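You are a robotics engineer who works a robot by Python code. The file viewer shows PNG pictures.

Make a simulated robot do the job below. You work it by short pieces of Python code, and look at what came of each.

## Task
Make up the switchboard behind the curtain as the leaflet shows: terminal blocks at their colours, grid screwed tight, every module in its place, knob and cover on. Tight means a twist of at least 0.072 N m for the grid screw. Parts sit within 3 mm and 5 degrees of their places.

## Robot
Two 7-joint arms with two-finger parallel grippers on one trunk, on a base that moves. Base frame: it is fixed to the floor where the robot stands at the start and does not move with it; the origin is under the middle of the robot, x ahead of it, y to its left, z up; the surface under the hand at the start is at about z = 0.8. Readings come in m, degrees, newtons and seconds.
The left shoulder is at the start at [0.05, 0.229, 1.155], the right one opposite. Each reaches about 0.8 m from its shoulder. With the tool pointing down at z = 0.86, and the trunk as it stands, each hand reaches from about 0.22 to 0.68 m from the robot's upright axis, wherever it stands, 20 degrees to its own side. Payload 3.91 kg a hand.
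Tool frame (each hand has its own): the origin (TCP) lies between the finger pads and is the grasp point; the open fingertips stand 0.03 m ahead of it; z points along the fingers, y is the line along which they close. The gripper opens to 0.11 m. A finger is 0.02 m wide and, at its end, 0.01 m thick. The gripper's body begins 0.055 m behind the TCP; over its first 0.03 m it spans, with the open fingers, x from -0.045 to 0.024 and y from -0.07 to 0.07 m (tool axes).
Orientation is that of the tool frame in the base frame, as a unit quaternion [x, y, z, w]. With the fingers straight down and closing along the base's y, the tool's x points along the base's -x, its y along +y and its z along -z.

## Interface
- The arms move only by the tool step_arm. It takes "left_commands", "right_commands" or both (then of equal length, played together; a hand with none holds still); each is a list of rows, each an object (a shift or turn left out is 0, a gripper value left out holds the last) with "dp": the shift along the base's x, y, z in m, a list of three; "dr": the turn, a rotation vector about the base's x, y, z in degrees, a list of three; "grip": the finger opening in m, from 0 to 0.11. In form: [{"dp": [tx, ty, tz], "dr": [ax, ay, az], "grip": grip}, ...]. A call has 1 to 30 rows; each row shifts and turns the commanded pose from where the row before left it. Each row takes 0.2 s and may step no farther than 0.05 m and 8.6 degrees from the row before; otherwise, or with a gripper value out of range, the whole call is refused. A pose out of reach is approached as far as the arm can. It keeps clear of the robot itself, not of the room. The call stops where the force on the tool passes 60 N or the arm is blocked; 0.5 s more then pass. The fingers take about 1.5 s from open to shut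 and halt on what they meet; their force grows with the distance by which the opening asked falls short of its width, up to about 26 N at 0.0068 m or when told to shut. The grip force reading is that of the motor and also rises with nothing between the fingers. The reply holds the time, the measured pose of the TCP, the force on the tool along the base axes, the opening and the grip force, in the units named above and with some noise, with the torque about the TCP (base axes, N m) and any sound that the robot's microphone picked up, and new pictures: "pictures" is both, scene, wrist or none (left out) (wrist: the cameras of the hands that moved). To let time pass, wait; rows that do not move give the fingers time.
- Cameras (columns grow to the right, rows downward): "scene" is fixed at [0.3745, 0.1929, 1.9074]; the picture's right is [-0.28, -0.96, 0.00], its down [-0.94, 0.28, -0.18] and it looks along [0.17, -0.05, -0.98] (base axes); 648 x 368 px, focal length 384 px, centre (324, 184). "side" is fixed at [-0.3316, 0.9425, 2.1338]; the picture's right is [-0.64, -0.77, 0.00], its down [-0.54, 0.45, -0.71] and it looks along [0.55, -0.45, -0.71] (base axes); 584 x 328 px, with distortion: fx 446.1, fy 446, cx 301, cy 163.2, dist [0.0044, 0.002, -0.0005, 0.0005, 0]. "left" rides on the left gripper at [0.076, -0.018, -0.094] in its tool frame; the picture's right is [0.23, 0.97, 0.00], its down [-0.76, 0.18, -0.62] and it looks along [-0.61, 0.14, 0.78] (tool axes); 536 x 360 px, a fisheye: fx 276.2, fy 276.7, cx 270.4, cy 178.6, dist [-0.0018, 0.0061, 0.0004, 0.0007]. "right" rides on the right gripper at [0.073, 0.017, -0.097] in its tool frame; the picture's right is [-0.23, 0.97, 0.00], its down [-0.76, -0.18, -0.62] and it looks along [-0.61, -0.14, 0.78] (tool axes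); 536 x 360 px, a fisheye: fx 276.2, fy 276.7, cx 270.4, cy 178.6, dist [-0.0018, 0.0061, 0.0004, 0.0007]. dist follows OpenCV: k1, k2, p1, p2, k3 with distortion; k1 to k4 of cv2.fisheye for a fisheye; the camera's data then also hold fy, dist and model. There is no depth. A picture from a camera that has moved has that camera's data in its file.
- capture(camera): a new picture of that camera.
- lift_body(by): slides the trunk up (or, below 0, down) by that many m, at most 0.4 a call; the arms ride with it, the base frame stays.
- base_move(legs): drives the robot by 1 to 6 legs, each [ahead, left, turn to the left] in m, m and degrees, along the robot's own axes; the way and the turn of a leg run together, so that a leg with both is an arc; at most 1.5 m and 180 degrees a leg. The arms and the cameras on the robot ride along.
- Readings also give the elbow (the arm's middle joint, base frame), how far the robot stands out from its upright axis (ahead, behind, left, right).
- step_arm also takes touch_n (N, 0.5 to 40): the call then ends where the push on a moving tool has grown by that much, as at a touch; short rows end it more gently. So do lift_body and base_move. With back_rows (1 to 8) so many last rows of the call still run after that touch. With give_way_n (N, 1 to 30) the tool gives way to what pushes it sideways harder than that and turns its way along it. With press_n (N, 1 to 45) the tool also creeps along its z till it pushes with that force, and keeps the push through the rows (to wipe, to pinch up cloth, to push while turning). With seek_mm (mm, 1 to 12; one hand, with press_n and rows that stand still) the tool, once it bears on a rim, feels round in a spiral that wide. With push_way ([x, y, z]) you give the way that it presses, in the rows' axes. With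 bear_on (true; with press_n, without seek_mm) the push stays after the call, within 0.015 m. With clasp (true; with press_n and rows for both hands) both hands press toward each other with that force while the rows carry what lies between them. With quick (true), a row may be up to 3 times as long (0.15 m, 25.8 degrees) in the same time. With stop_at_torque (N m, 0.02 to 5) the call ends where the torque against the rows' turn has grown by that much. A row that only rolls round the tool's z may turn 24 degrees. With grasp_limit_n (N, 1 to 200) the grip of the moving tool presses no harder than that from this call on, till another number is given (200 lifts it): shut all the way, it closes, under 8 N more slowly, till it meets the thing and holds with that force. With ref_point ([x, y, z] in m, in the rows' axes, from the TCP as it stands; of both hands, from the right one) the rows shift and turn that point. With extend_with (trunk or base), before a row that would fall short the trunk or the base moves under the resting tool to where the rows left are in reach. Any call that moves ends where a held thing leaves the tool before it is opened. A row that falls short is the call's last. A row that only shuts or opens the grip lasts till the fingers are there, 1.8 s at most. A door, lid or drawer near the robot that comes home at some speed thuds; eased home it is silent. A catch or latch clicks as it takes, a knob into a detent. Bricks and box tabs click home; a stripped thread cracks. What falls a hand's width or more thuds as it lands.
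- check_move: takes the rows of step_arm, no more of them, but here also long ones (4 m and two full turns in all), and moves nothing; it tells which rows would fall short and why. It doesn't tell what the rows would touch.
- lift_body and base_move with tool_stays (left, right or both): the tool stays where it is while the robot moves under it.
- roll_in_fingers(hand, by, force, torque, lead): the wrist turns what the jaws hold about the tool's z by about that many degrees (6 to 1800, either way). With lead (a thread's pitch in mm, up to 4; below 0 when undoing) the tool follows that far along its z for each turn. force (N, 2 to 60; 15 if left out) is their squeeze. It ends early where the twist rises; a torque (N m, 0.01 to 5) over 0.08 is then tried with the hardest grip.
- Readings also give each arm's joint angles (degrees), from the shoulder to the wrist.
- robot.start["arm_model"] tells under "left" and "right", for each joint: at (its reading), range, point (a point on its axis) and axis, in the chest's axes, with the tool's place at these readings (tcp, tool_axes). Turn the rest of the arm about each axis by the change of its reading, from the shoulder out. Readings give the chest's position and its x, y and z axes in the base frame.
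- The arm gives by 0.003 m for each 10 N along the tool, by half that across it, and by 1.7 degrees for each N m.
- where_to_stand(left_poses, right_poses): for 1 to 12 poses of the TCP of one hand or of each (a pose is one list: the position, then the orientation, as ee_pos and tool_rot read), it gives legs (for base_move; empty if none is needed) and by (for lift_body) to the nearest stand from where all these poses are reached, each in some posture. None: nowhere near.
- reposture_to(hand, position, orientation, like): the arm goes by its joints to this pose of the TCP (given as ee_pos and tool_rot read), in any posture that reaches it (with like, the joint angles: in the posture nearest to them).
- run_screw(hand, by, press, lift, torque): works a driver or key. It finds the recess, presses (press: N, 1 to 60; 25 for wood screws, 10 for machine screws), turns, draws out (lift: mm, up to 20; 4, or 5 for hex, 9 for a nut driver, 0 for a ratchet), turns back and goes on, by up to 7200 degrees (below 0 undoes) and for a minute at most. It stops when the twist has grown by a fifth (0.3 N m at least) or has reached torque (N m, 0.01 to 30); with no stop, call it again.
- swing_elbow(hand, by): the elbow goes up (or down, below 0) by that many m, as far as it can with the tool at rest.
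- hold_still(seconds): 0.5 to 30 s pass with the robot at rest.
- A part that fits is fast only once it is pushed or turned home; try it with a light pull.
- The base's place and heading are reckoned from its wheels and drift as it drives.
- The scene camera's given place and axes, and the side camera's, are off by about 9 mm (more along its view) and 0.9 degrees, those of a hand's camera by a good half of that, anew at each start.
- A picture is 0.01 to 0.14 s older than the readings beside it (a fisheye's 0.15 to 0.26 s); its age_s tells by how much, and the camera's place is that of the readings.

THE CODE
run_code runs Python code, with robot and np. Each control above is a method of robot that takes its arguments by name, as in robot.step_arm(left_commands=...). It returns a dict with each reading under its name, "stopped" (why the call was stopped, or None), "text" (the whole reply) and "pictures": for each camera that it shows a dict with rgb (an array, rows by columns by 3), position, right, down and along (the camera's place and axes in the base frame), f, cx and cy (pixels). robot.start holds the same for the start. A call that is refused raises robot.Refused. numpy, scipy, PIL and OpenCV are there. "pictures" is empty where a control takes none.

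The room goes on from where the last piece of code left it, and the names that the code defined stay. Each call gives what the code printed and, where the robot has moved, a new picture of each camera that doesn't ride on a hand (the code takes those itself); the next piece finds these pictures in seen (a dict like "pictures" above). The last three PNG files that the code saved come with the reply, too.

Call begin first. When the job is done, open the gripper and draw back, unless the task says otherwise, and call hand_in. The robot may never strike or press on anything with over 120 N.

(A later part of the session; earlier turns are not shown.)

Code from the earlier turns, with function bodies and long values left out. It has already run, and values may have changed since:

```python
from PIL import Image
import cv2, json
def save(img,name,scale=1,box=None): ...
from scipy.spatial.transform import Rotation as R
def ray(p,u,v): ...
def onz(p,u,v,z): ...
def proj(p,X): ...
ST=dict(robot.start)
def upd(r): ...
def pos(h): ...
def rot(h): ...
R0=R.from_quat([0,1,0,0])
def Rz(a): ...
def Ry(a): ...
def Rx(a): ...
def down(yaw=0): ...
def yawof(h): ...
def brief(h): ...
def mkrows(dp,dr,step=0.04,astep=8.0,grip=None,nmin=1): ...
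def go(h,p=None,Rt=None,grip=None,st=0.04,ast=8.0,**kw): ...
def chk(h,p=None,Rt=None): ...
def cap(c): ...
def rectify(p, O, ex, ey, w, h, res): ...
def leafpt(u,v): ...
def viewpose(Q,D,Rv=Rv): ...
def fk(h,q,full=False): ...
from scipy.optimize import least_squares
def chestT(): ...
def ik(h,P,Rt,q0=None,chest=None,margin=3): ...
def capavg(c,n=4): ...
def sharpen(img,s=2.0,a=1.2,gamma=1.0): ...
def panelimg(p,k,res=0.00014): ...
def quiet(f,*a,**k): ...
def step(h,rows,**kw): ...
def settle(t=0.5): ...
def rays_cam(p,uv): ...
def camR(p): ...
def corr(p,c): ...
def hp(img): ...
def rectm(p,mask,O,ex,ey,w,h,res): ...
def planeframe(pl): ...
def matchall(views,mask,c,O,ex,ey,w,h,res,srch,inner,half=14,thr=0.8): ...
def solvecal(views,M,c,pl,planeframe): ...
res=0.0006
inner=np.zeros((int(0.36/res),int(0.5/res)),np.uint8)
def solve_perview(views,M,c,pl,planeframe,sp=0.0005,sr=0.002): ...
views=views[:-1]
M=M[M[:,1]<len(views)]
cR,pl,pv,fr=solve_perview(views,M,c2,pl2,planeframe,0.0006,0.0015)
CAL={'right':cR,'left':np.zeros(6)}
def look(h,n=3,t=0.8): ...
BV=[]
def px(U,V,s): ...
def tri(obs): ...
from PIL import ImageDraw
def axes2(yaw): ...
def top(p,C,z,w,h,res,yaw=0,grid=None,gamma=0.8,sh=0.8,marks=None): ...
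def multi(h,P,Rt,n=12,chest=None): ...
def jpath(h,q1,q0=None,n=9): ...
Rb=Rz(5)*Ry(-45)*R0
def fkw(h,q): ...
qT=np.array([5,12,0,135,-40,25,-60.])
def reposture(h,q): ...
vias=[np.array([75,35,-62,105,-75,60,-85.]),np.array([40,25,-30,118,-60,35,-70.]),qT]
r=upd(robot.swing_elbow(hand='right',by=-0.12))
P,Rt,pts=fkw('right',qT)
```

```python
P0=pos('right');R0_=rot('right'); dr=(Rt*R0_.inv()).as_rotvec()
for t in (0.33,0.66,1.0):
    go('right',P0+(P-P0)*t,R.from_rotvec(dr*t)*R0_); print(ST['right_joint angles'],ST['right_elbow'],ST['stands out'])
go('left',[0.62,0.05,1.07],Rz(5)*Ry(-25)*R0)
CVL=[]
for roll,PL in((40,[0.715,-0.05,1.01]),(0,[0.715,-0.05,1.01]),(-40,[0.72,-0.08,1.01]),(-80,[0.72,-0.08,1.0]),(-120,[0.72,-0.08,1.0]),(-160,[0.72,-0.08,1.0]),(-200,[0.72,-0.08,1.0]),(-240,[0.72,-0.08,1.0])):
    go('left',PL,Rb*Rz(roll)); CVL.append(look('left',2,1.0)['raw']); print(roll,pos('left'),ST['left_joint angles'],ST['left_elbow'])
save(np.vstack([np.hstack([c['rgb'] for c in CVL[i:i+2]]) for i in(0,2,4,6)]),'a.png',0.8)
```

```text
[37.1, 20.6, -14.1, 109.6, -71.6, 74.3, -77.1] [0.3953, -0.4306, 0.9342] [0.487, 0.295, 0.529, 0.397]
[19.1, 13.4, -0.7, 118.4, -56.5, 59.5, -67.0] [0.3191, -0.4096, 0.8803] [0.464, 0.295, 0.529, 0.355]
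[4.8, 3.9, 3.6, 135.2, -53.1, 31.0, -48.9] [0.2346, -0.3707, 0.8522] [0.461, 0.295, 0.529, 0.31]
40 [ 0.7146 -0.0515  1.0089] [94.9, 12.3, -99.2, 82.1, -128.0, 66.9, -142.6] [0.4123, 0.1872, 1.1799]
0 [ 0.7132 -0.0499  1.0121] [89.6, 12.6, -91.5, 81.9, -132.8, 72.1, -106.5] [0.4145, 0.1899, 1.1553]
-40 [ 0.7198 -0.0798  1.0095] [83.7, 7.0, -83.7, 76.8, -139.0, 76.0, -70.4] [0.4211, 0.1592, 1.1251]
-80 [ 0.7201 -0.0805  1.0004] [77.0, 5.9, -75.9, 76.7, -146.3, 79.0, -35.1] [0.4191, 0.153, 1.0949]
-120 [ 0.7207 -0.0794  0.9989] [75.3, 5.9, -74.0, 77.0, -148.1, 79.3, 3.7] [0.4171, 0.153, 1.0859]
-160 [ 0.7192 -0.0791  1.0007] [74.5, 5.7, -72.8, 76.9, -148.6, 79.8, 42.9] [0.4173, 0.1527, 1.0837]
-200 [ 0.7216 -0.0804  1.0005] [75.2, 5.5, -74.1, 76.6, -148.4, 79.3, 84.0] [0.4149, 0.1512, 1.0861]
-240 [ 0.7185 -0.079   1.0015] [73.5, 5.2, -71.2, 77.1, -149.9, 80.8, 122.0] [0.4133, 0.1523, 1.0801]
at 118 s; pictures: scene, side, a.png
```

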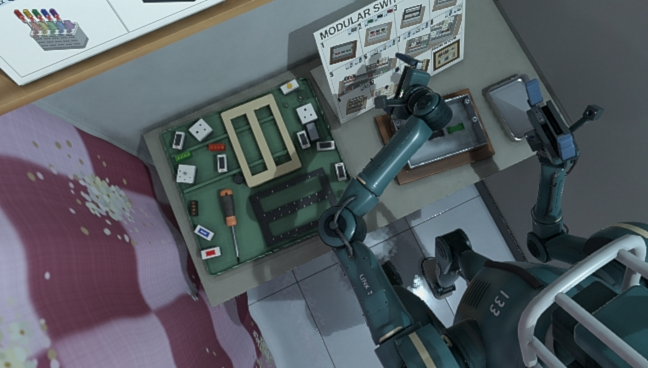

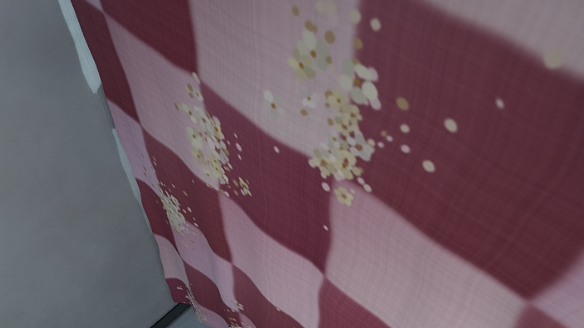

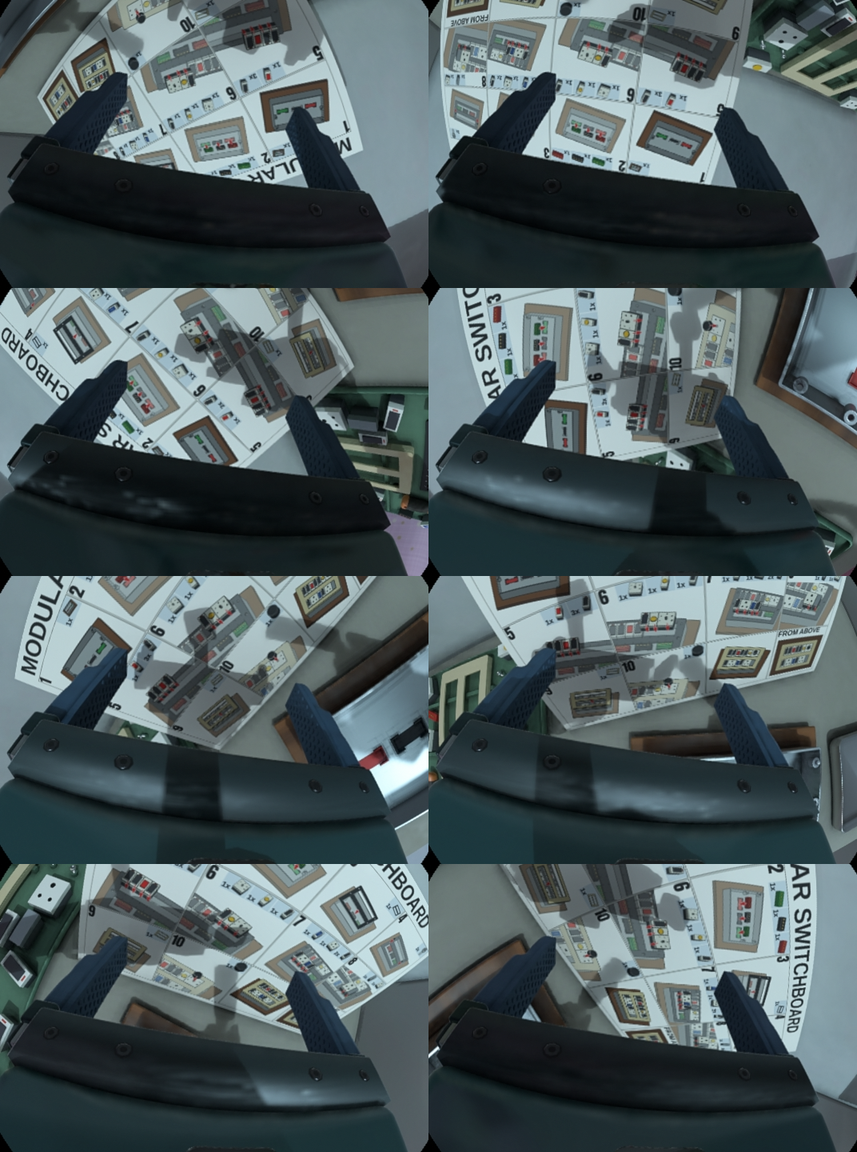

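```python
for roll,tilt,yw,PL in((-180,65,5,[0.74,-0.10,0.98]),(-180,70,-15,[0.75,-0.13,1.03]),(-120,45,-15,[0.68,-0.12,1.05]),(-60,30,-20,[0.72,-0.11,0.99]),(0,25,0,[0.70,-0.08,0.99]),(0,25,20,[0.68,-0.05,1.05]),(0,35,-10,[0.75,-0.08,0.98]),(0,15,0,[0.66,-0.08,1.0])):
    Rr=Rz(yw)*Ry(-tilt)*R0*Rz(roll); q,err=ik('left',PL,Rr)
    if err>1: print('skip',roll,err); continue
    go('left',PL,Rr); CVL.append(look('left',2,1.0)['raw']); print(roll,pos('left'),ST['left_joint angles'],ST['left_elbow'])
maskL=np.full((360,536),255,np.uint8)
cv2.fillPoly(maskL,[np.array([(0,360),(0,220),(25,170),(90,115),(140,84),(165,86),(166,128),(128,186),(260,203),(378,228),(352,163),(364,127),(388,130),(425,172),(460,232),(536,290),(536,360)])],0)
maskL[:4]=0;maskL[:,:25]=0;maskL[:,-25:]=0
cL=np.zeros(6); plL=pl.copy()
for it,srch in enumerate((25,8,4)):
    O,ex,ey=planeframe(plL); ML=matchall(CVL,maskL,cL,O,ex,ey,0.5,0.36,res,srch,inner)
    cL,plL,fr=solvecal(CVL,ML,cL,plL,planeframe); print(len(ML),cL[:3]*1000,np.degrees(cL[3:]),plL,np.median(np.abs(fr)))
cL,plL,pv,fr=solve_perview(CVL,ML,cL,plL,planeframe,0.0006,0.0012)
print(cL[:3]*1000,np.degrees(cL[3:]),plL,np.median(np.abs(fr)),np.std(pv[:,:3])*1000,np.degrees(np.std(pv[:,3:])))
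CAL['left']=cL
```

```text
-180 [ 0.7413 -0.1019  0.9785] [88.7, 1.8, -107.7, 75.3, -156.7, 64.7, 98.5] [0.4277, 0.134, 1.1449]
-180 [ 0.7512 -0.1281  1.0312] [93.4, 7.9, -106.0, 79.7, -160.5, 44.7, 90.9] [0.4218, 0.1658, 1.1691]
-120 [ 0.6783 -0.1207  1.0486] [121.7, 2.8, -125.1, 88.0, -102.4, 38.2, 15.8] [0.3865, 0.1363, 1.308]
-60 [ 0.719  -0.1092  0.9891] [106.1, 0.2, -118.4, 64.1, -79.7, 47.0, -84.0] [0.4189, 0.1218, 1.2324]
0 [ 0.7006 -0.0797  0.9908] [109.5, -0.2, -120.7, 67.1, -81.1, 56.4, -122.0] [0.412, 0.1214, 1.2461]
0 [ 0.6801 -0.0503  1.0503] [118.2, 1.8, -120.9, 71.8, -77.9, 66.2, -103.1] [0.3949, 0.1314, 1.292]
0 [ 0.7516 -0.0812  0.9793] [103.9, -0.2, -120.4, 60.1, -88.2, 45.2, -132.2] [0.4223, 0.1207, 1.2176]
0 [ 0.6576 -0.0818  1.    ] [110.4, 1.8, -117.3, 70.5, -73.8, 64.7, -124.6] [0.4107, 0.1336, 1.2563]
1292 [ 3.2812 10.3317  7.3089] [-0.0823 -0.0064  0.5045] [ 0.0449 -0.0088  0.0194] 0.5720141497337822
2959 [ 3.0723 10.312   6.9847] [-0.1173  0.0085  0.5309] [ 0.0452 -0.0052  0.019 ] 0.5247696645761707
2831 [ 3.1522 10.1974  6.9224] [-0.1576 -0.0251  0.5759] [ 0.0442 -0.005   0.019 ] 0.5196488004587378
[ 2.5281 12.5435  7.6898] [0.0574 0.0613 0.5821] [ 0.048  -0.0098  0.025 ] 0.05250071979530632 0.7722843531094615 0.0524839653607058
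at 139 s; pictures: scene, side
```

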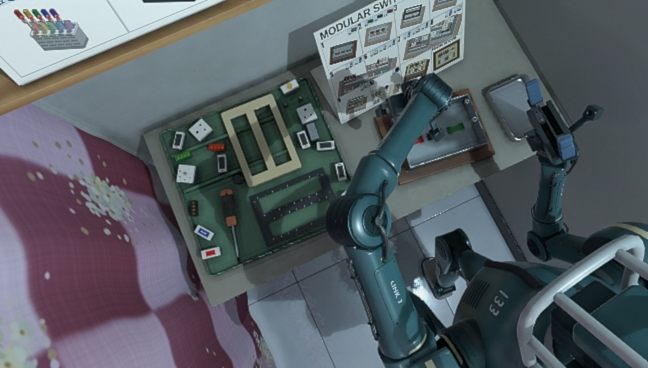

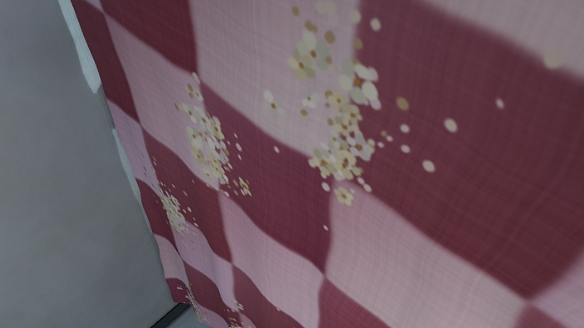

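```python
from scipy.sparse import lil_matrix
def solve_pv2(views,M,c,pl,planeframe,sp=0.0007,sr=0.0008,sm=0.0006):
    I=M[:,0].astype(int);J=M[:,1].astype(int); d1=rays_cam(views[0],M[:,2:4]); d2=rays_cam(views[0],M[:,4:6])
    Rs=np.array([camR(v) for v in views]); Ps=np.array([v['position'] for v in views]); n_=len(views)
    def f(x):
        O,ex,ey=planeframe(x[6:9]); n=np.cross(ex,ey); Rc=R.from_rotvec(x[3:6]).as_matrix()
        pv=x[9:].reshape(n_,6); R2=R.from_rotvec(pv[:,3:]).as_matrix()@Rs; P2=Ps+pv[:,:3]+R2@x[:3]; R3=R2@Rc
        D=np.einsum('nij,nj->ni',R3[I],d1); t=((O-P2[I])@n)/(D@n); X=P2[I]+t[:,None]*D
        e_=np.einsum('nji,nj->ni',R3[J],X-P2[J]); e_/=np.linalg.norm(e_,axis=1)[:,None]; e_=(e_-d2)/sm
        e_=e_/np.sqrt(np.sqrt(1+(e_**2).sum(1)/2))[:,None]*0.4
        return np.r_[e_.ravel(),(pv[:,:3]/sp).ravel(),(pv[:,3:]/sr).ravel()]
    s=least_squares(f,np.r_[c,pl,np.zeros(6*n_)],x_scale=0.001,max_nfev=30)
    cov=np.linalg.inv(s.jac.T@s.jac); pv=s.x[9:].reshape(n_,6)
    print('c',s.x[:3]*1000,np.degrees(s.x[3:6]),'sd',np.sqrt(np.diag(cov))[:3]*1000,np.degrees(np.sqrt(np.diag(cov))[3:6]),'pl',s.x[6:9],'pv',np.std(pv[:,:3])*1000,np.degrees(np.std(pv[:,3:])))
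    return s.x[:6],s.x[6:9]
cR,pl=solve_pv2(views,M,cR,pl,planeframe); cL,plL=solve_pv2(CVL,ML,cL,plL,planeframe)
CAL['right']=cR; CAL['left']=cL
go('left',[0.6,-0.03,1.0],down(0)); vl=look('left')
def toolpts(v,pts):
    return v['tcp']+v['rot'].apply(pts)
def drawpts(v,X,box,s,img=None):
    im=Image.fromarray(sharpen(v['rgb'],1.2,0.8,0.6)).crop(box); im=im.resize((im.width*s,im.height*s),Image.BICUBIC); d=ImageDraw.Draw(im)
    for u,w in np.atleast_2d(proj(v,X)):
        U=(u-box[0]+.5)*s; V=(w-box[1]+.5)*s; d.ellipse([U-2,V-2,U+2,V+2],fill=(255,0,0))
    return np.array(im)
fp=np.array([[x,sy*y,z] for sy in(-1,1) for x in(-.01,0,.01) for y,z in((0.055,0.03),(0.055,0.02),(0.055,0.01),(0.055,0))]+[[0.01,0.065,0.03],[0.01,-0.065,0.03]])
vr=corr(BV[2]['raw'],cR); vr['tcp']=BV[2]['tcp']; vr['rot']=BV[2]['rot']
save(np.vstack([drawpts(vl,toolpts(vl,fp),(80,70,460,210),4),drawpts(vr,toolpts(vr,fp),(100,80,480,220),4)]),'a.png')
```

```text
c [-2.3533 -0.412   1.8201] [-0.2504 -0.4291 -0.6256] sd [0.2234 0.9125 1.3886] [0.019  0.047  0.0675] pl [ 0.047  -0.009   0.0184] pv 0.5375667537053678 0.03058236933075177
c [ 2.9333 11.094   6.371 ] [0.043  0.046  0.6064] sd [0.2229 0.5172 0.8211] [0.0227 0.0447 0.0716] pl [ 0.0479 -0.009   0.0185] pv 0.5473701559874973 0.029945428946531558
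at 140 s; pictures: scene, side, a.png
```

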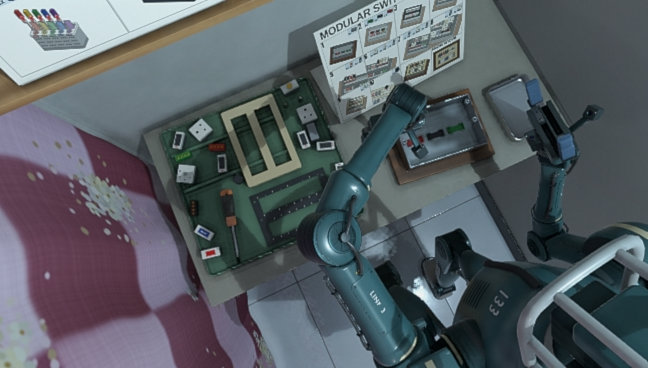

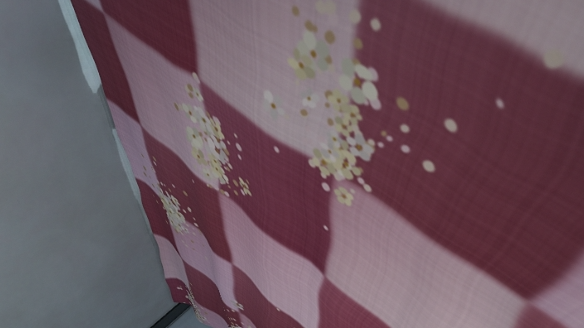

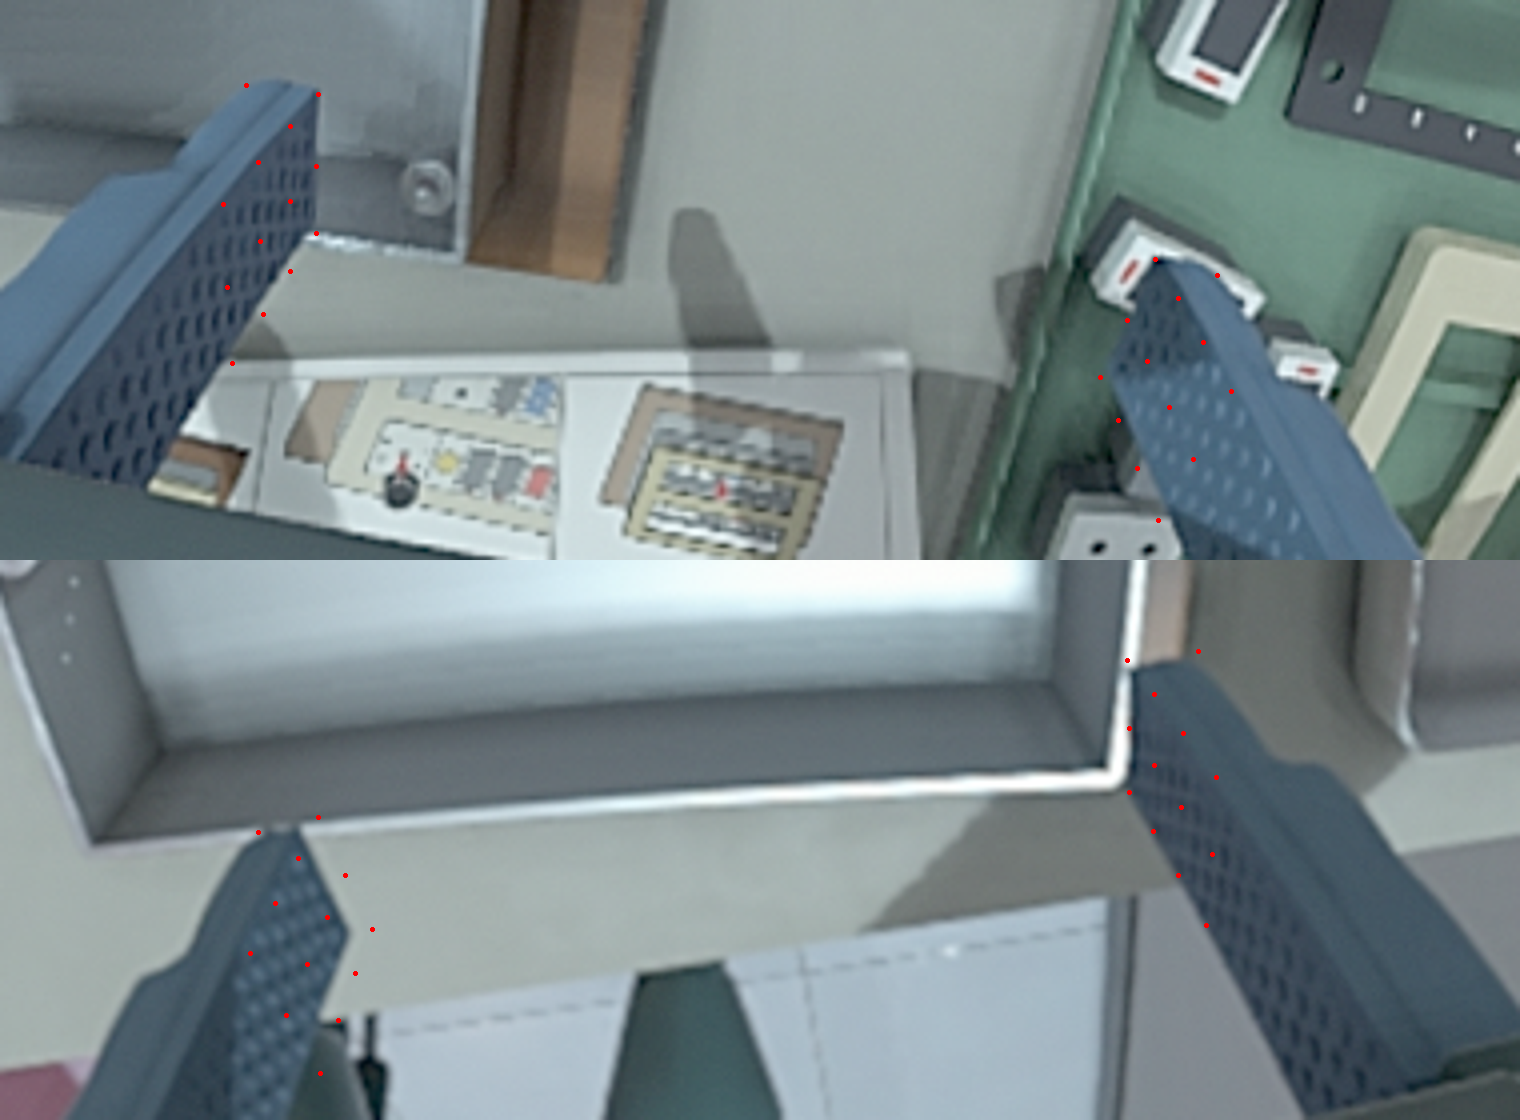

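```python
TV=[]
for P,Rr in(([0.60,0.15,0.98],down(0)),([0.59,0.30,0.98],down(8)),([0.50,0.40,0.98],down(8)),([0.70,0.38,1.0],Rz(25)*Ry(-22)*R0),([0.76,0.17,1.0],Rz(8)*Ry(-22)*R0)):
    q,err=ik('left',P,Rr); print(np.round(q),round(err,1),fkw('left',q)[2][3])
    if err>1: continue
    go('left',P,Rr); TV.append(look('left')); print(brief('left'),ST['left_elbow'])
def mosaic(vs,C,z,w,h,res,yaw,mask):
    acc=0;ws=0
    for v in vs:
        a=top(v,C,z,w,h,res,yaw).astype(np.float32); q=dict(v); q['rgb']=np.dstack([mask]*3)
        ax,ay=axes2(yaw); O=np.array([C[0],C[1],z])+ax*h/2+ay*w/2
        m=(rectify(q,O,-ay,-ax,w,h,res)[...,0]>250)
        us=(np.arange(m.shape[1])+.5)*res; vs_=(np.arange(m.shape[0])+.5)*res
        X=O-us[None,:,None]*ay-vs_[:,None,None]*ax; d=np.linalg.norm(X-v['position'],axis=2)
        wt=m*(0.25/d)**60+1e-60; acc=acc+a*wt[...,None]*m[...,None]; ws=ws+wt
    return (acc/ws[...,None]).astype(np.uint8)
save(mosaic(TV,(0.66,0.30),0.83,0.56,0.52,0.0005,8.6,maskL),'a.png')
```

```text
[ 111.   34. -121.   83.  -70.   75. -147.] 0.0 [0.3446 0.291  1.2427]
left p=[0.5994 0.1497 0.9815] yaw=-0.0 z=[-0.002  0.    -1.   ] F=[-0.7, -1.1, -0.5] T=[0.0, -0.01, -0.01] gap=0.1099 gf=0.1 t=142.4 [0.3468, 0.2918, 1.245]
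[ 112.   47. -124.   73.  -70.   78. -161.] 0.0 [0.2974 0.3385 1.2277]
left p=[0.5883 0.3024 0.98  ] yaw=8.0 z=[ 0.002  0.    -1.   ] F=[0.3, -0.8, 0.2] T=[0.0, 0.01, -0.01] gap=0.1099 gf=0.3 t=144.4 [0.2935, 0.3445, 1.2223]
[  92.   70.  -89.   82.  -90.   92. -169.] 1.0 [0.1993 0.3934 1.1592]
[ 103.   38. -119.   46.  -77.   63. -157.] 0.0 [0.3393 0.3071 1.2052]
left p=[0.7037 0.3786 1.0022] yaw=24.9 z=[ 0.338  0.155 -0.928] F=[1.0, -0.3, -0.2] T=[0.03, -0.01, 0.0] gap=0.1099 gf=0.2 t=146.4 [0.3404, 0.3078, 1.2012]
[ 101.   20. -113.   48.  -79.   63. -153.] 0.0 [0.3971 0.2241 1.2041]
left p=[0.7572 0.1693 0.9981] yaw=7.9 z=[ 0.374  0.055 -0.926] F=[-0.6, 0.5, 0.0] T=[-0.01, 0.0, -0.01] gap=0.1099 gf=0.1 t=148.8 [0.3958, 0.2259, 1.2043]
at 149 s; pictures: scene, side, a.png
```

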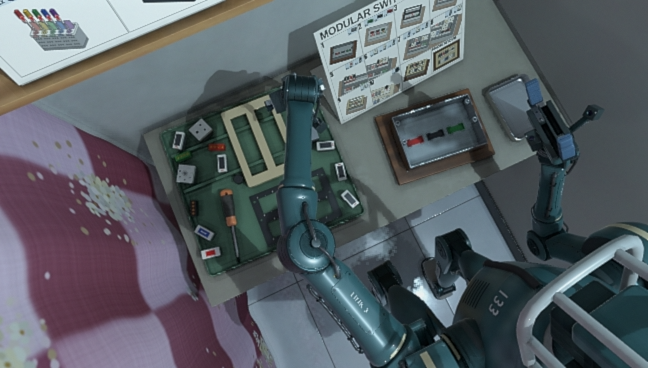

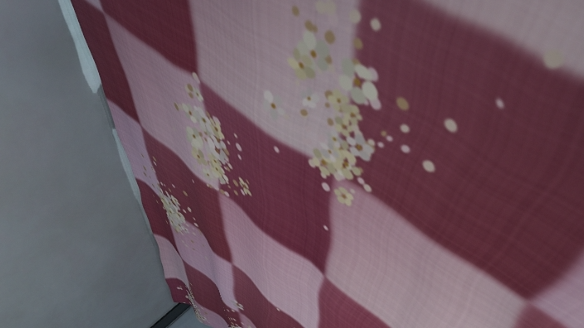

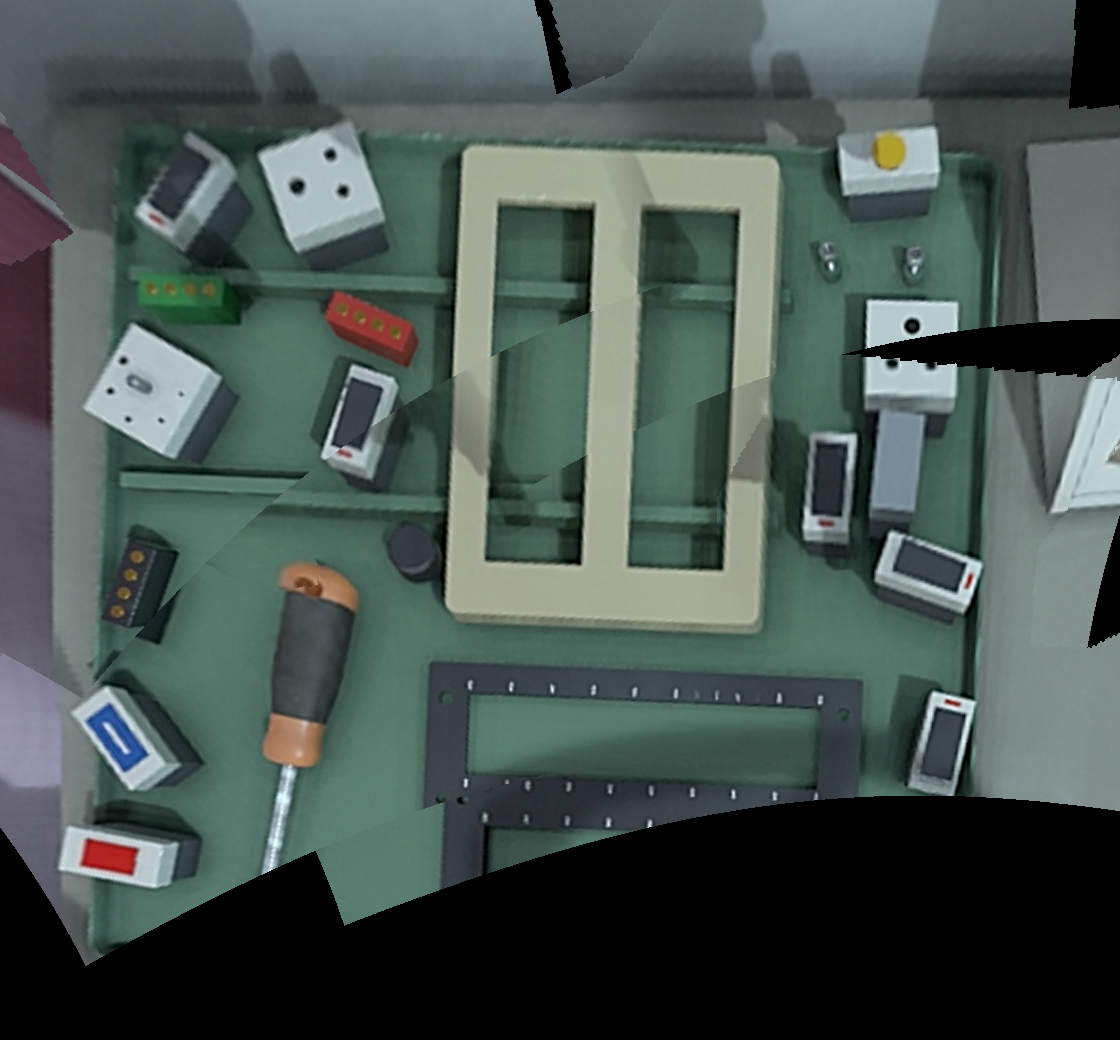

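```python
def zoom(v,box,s,g=0.7):
    im=Image.fromarray(sharpen(v['rgb'],1.0,0.8,g)).crop(box); return np.array(im.resize((int(im.width*s),int(im.height*s)),Image.BICUBIC))
save(np.vstack([zoom(TV[0],(0,0,536,230),3),zoom(TV[1],(0,0,536,230),3)]),'a.png')
save(np.vstack([zoom(TV[2],(0,0,536,230),3),zoom(TV[3],(0,0,536,230),3)]),'b.png')
```

```text
at 149 s; pictures: a.png, b.png
```

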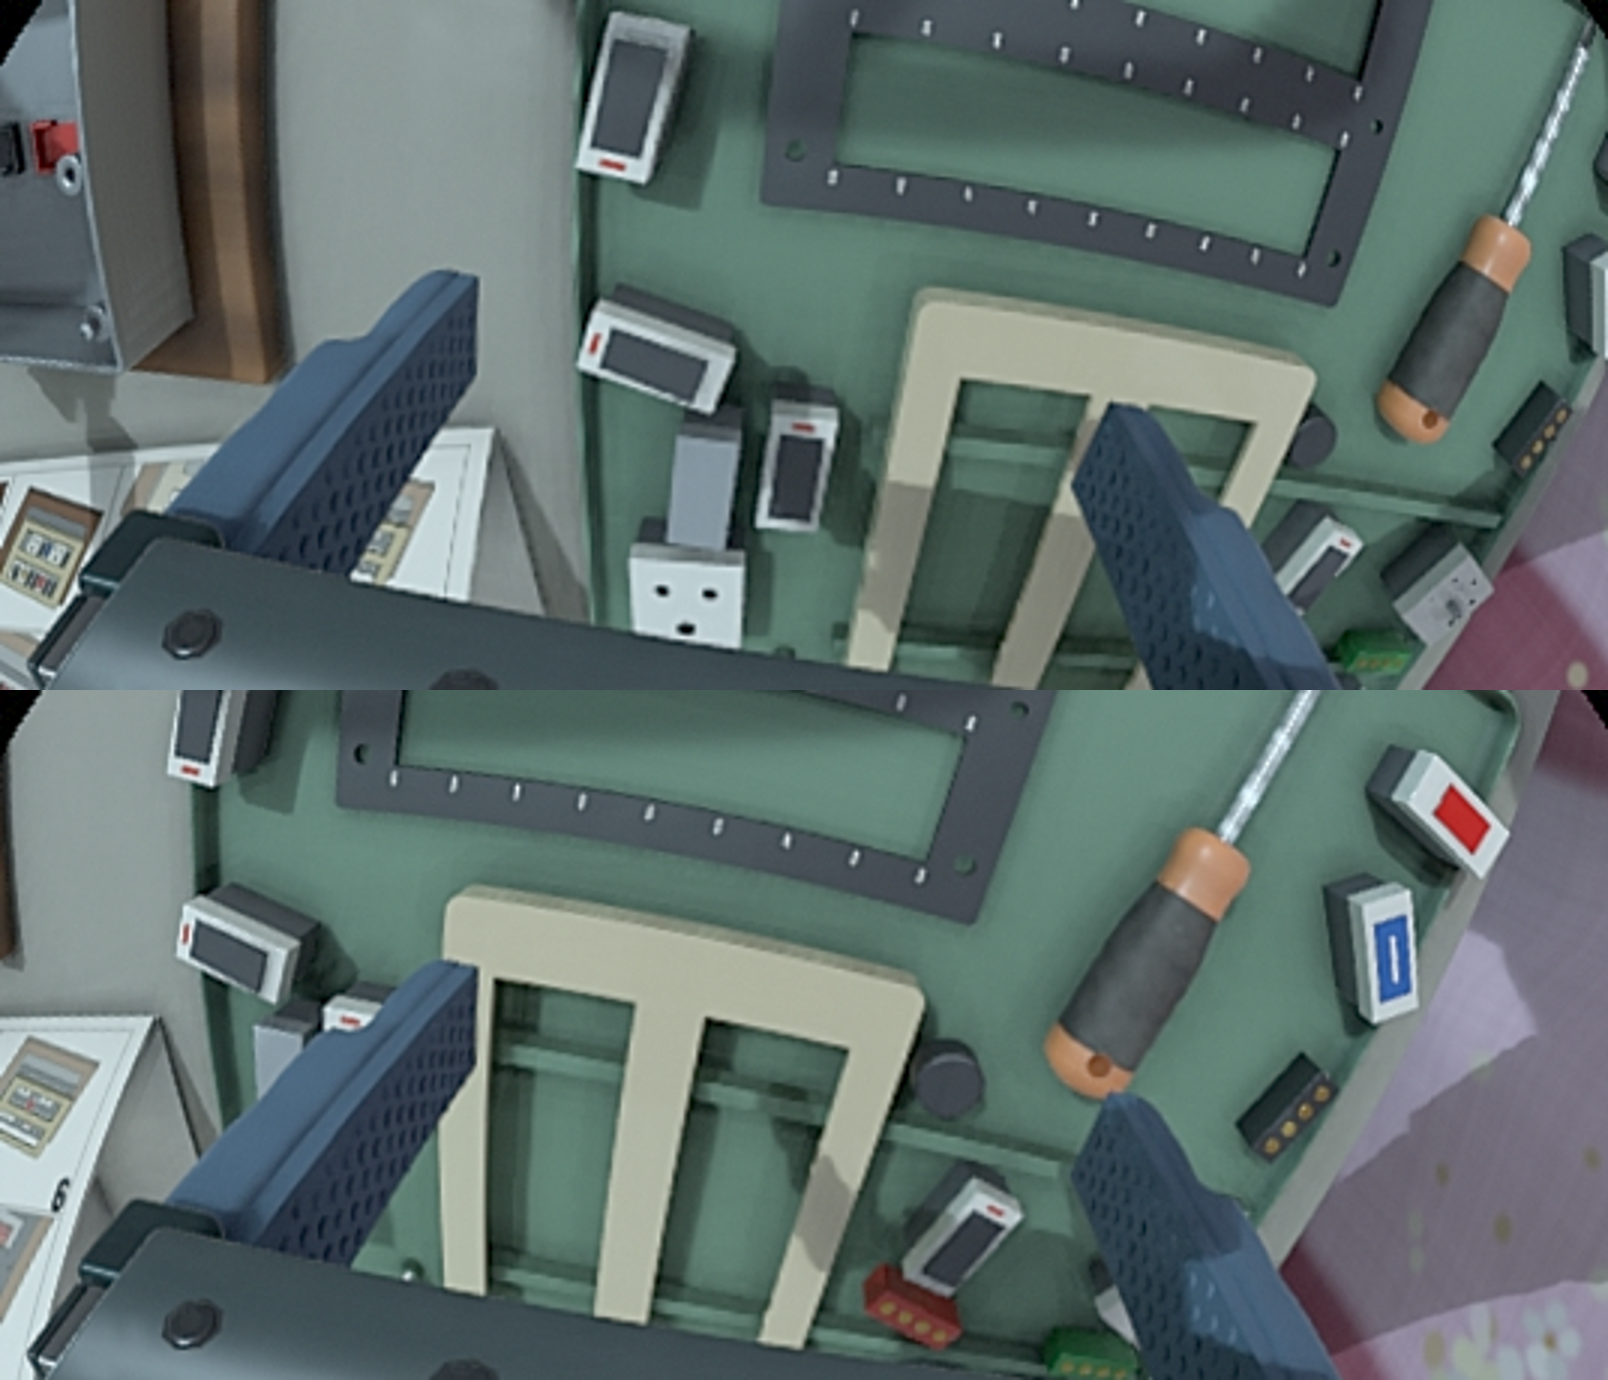

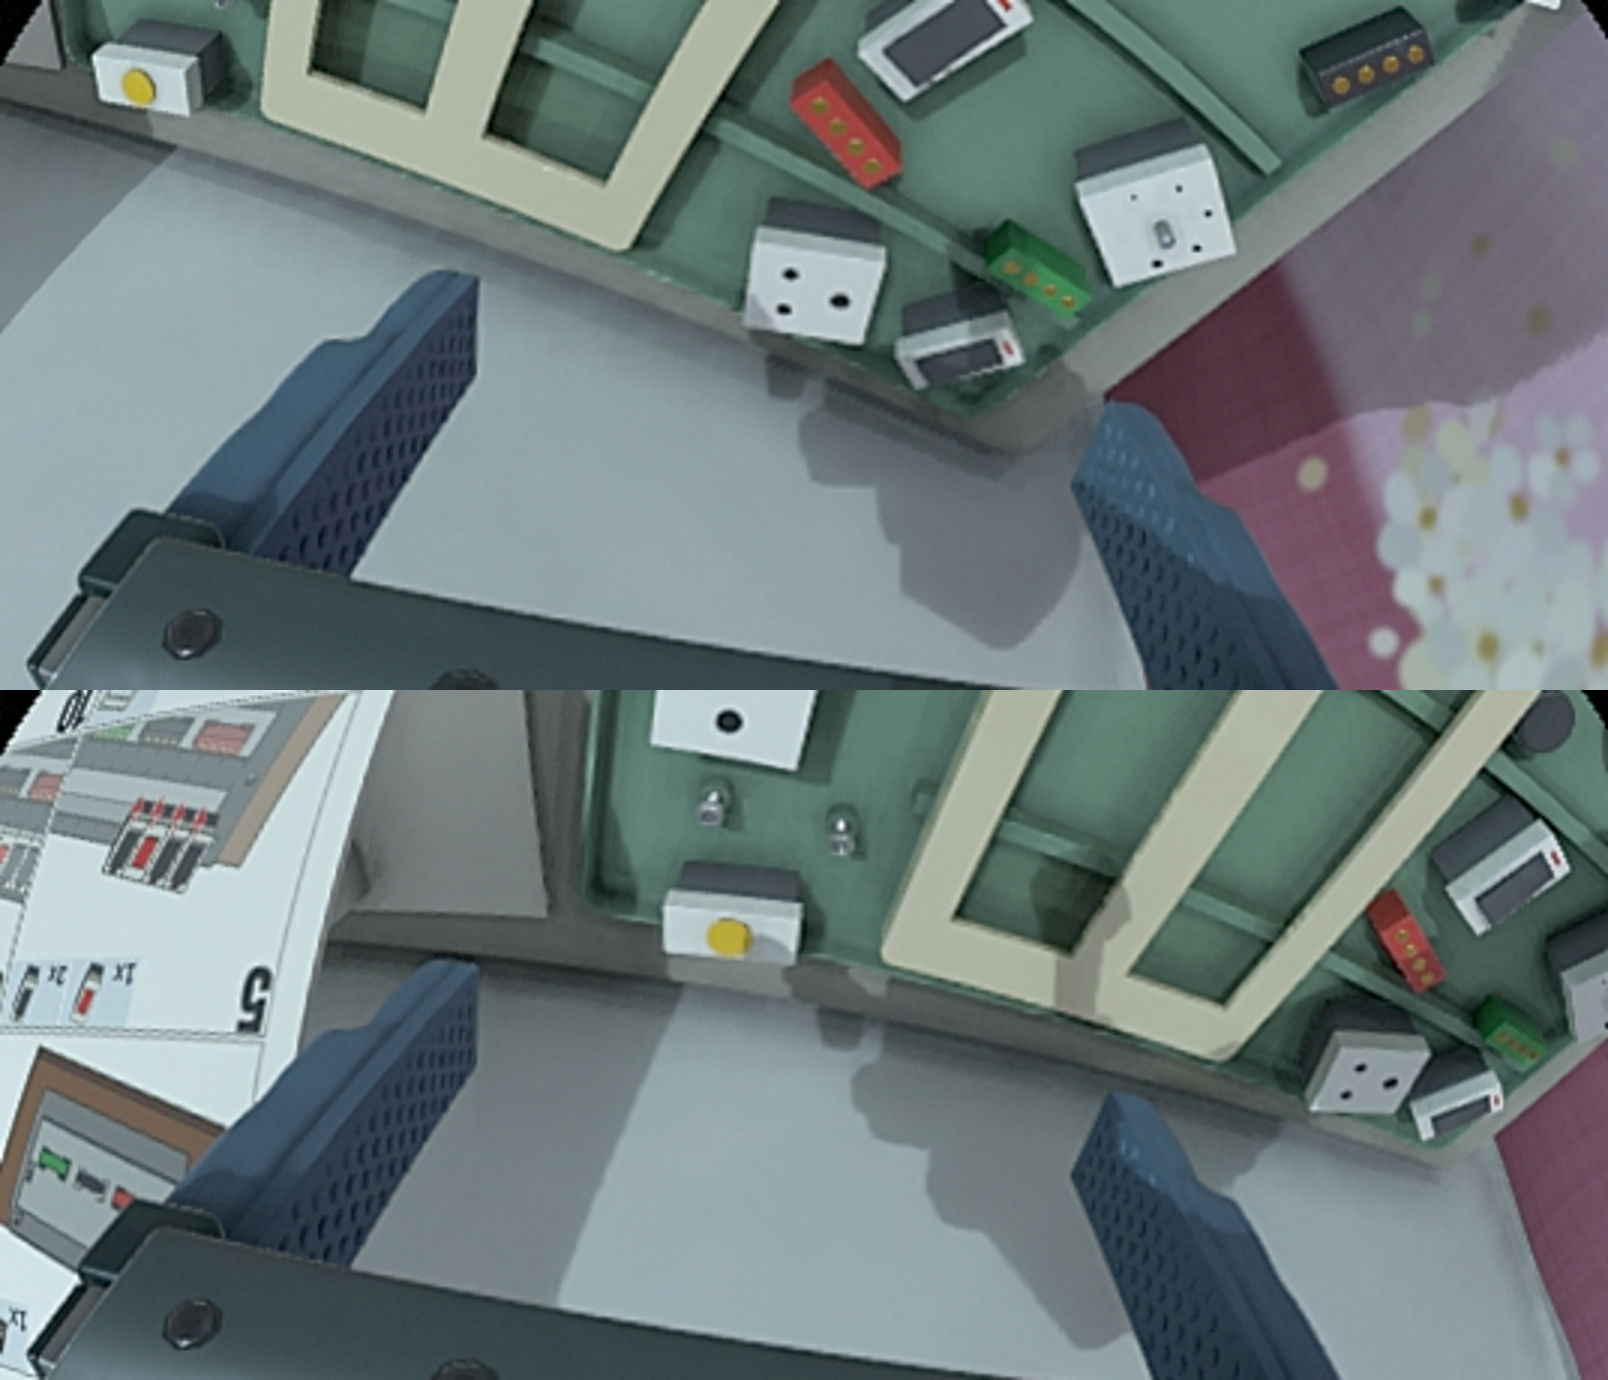

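```python
def T3(name,*o):
    obs=[(TV[k],px(U,V-(690 if k%2 else 0),3)) for k,U,V in o]; X,e_=tri(obs); ax,ay=axes2(8.6); print(name,X,e_,'uv',round(X@ax,3),round(X@ay,3)); return X
T3('tick far R',(0,833,177),(1,393,779)); T3('tick far L',(0,1302,269),(1,921,876))
T3('hole R',(0,795,150),(1,361,753)); T3('hole L',(0,1335,259),(1,964,864))
T3('sw5 mark',(0,612,165),(1,190,770)); T3('sw4 mark',(0,594,345),(1,186,935)); T3('sw2 mark',(0,1345,542),(1,995,1210),(2,1003,4),(3,1555,859))
T3('cover in',(0,961,380),(1,496,980)); T3('cover in2',(2,606,181),(3,1226,1006)); T3('cover in3',(2,311,70),(3,954,919))
T3('yellow',(2,139,87),(3,728,937)); T3('sock1 earth',(2,839,301),(3,1390,1083))
T3('red s1',(1,890,1303),(2,819,106),(3,1402,936)); T3('red s4',(1,940,1337),(2,872,167),(3,1427,979))
T3('black s',(1,1272,1146),(2,1341,85)); T3('black s',(1,1323,1093),(2,1415,54))
T3('knob',(0,1314,440),(1,950,1085),(3,1549,725))
T3('drv hole',(0,1430,420),(1,1098,1066)); T3('drv neck',(0,1511,222),(1,1226,838))
T3('sw1 mark',(2,1008,349),(3,1495,1100))
ax,ay=axes2(8.6)
for k,U,V in((2,900,430),(2,300,175),(3,700,985),(3,1200,1130)):
    X=onz(TV[k],*px(U,V-(690 if k%2 else 0),3),0.8); print('wall base',X,X@ax)
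for nm,k,U,V in (('scr2',3,712,815),('scr1',3,841,843)):
    print(nm,[onz(TV[k],*px(U,V-690,3),z) for z in (0.815,0.825)])
print(T3('scr1',(1,408,1273),(3,841,843),(2,221,1)))
```

```text
tick far R [0.5949 0.1596 0.8109] [0.04 0.04] uv 0.612 0.069
tick far L [0.5757 0.3366 0.8105] [0.23 0.23] uv 0.62 0.247
hole R [0.5884 0.1458 0.811 ] [0.26 0.26] uv 0.604 0.056
hole L [0.5663 0.3472 0.813 ] [0.42 0.42] uv 0.612 0.259
sw5 mark [0.5967 0.0936 0.8379] [0.22 0.22] uv 0.604 0.003
sw4 mark [0.6568 0.0945 0.8376] [0.22 0.22] uv 0.664 -0.005
sw2 mark [0.6744 0.4105 0.8346] [0.42 1.5  0.71 0.74] uv 0.728 0.305
cover in [0.6479 0.216  0.8303] [0.15 0.15] uv 0.673 0.117
cover in2 [0.8131 0.3543 0.8275] [0.31 0.31] uv 0.857 0.229
cover in3 [0.8261 0.2356 0.829 ] [0.56 0.56] uv 0.852 0.109
yellow [0.8614 0.1638 0.836 ] [0.1 0.1] uv 0.876 0.033
sock1 earth [0.8014 0.4518 0.8353] [0.14 0.14] uv 0.86 0.327
red s1 [0.7448 0.3984 0.8206] [1.48 0.52 1.39] uv 0.796 0.283
red s4 [0.7527 0.4266 0.8229] [0.25 0.68 0.85] uv 0.808 0.309
black s [0.61   0.5113 0.8228] [0.4 0.4] uv 0.68 0.414
black s [0.5803 0.519  0.8209] [0.11 0.11] uv 0.651 0.426
knob [0.6405 0.3772 0.8176] [1.   1.29 1.67] uv 0.69 0.277
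drv hole [0.6057 0.4123 0.8377] [0.56 0.56] uv 0.661 0.317
drv neck [0.5173 0.4225 0.8179] [0.21 0.21] uv 0.575 0.34
sw1 mark [0.7767 0.5197 0.8336] [0.23 0.23] uv 0.846 0.398
wall base [0.8799 0.5522 0.8   ] 0.9525374529584361
wall base [0.9087 0.2318 0.8   ] 0.9331131183991992
wall base [0.9243 0.1632 0.8   ] 0.9383336248758236
wall base [0.9091 0.4316 0.8   ] 0.9634382342617785
scr2 [array([0.827 , 0.1451, 0.815 ]), array([0.8204, 0.145 , 0.825 ])]
scr1 [array([0.8219, 0.1905, 0.815 ]), array([0.8155, 0.1885, 0.825 ])]
scr1 [0.8193 0.188  0.8147] [6.5  3.3  4.41] uv 0.838 0.063
[0.8193 0.188  0.8147]
at 149 s; pictures: none, as the robot has not moved
```

```python
go('left',[0.5,0.25,1.02],down(-40))
LB=[]
for P,yw in(([0.33,0.20,1.0],-115),([0.36,0.08,1.0],-150)):
    q,err=ik('left',P,down(yw)); print(np.round(q),round(err,1),fkw('left',q)[2][3])
    go('left',P,down(yw)); LB.append(look('left')); print(brief('left'),ST['left_elbow'])
save(np.vstack([zoom(LB[0],(0,0,536,260),2.5,0.55),zoom(LB[1],(0,0,536,260),2.5,0.55)]),'a.png')
```

```text
>> left hand out of reach, approached as far as the arm can: row 5 (row 5: joint 7 at its end (1 is at the shoulder); short by 0.029 m and 6.0 degrees)
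[  98.   43.  -96.  141.  -81.  112. -169.] 161.5 [0.3243 0.327  1.1849]
  >> left hand out of reach, approached as far as the arm can: row 1 (row 1: joint 7 at its end (1 is at the shoulder); short by 0.02 m and 8.0 degrees)
left p=[0.5992 0.2187 1.0143] yaw=-20.9 z=[ 0.155 -0.019 -0.988] F=[0.0, -0.4, 0.4] T=[0.03, -0.02, -0.02] gap=0.1099 gf=0.2 t=152.1 [0.2949, 0.3467, 1.185]
[  97.   10.  -94.  141.  -83.  112. -169.] 172.6 [0.4172 0.1776 1.1907]
  >> left hand out of reach, approached as far as the arm can: row 1 (row 1: joint 7 at its end (1 is at the shoulder); short by 0.015 m and 7.0 degrees)
left p=[0.5973 0.2185 1.0126] yaw=-21.2 z=[ 0.156 -0.013 -0.988] F=[-0.2, 0.7, 0.9] T=[-0.01, -0.02, 0.0] gap=0.1099 gf=0.1 t=153.5 [0.2944, 0.3486, 1.1823]
at 153 s; pictures: scene, side, a.png
```

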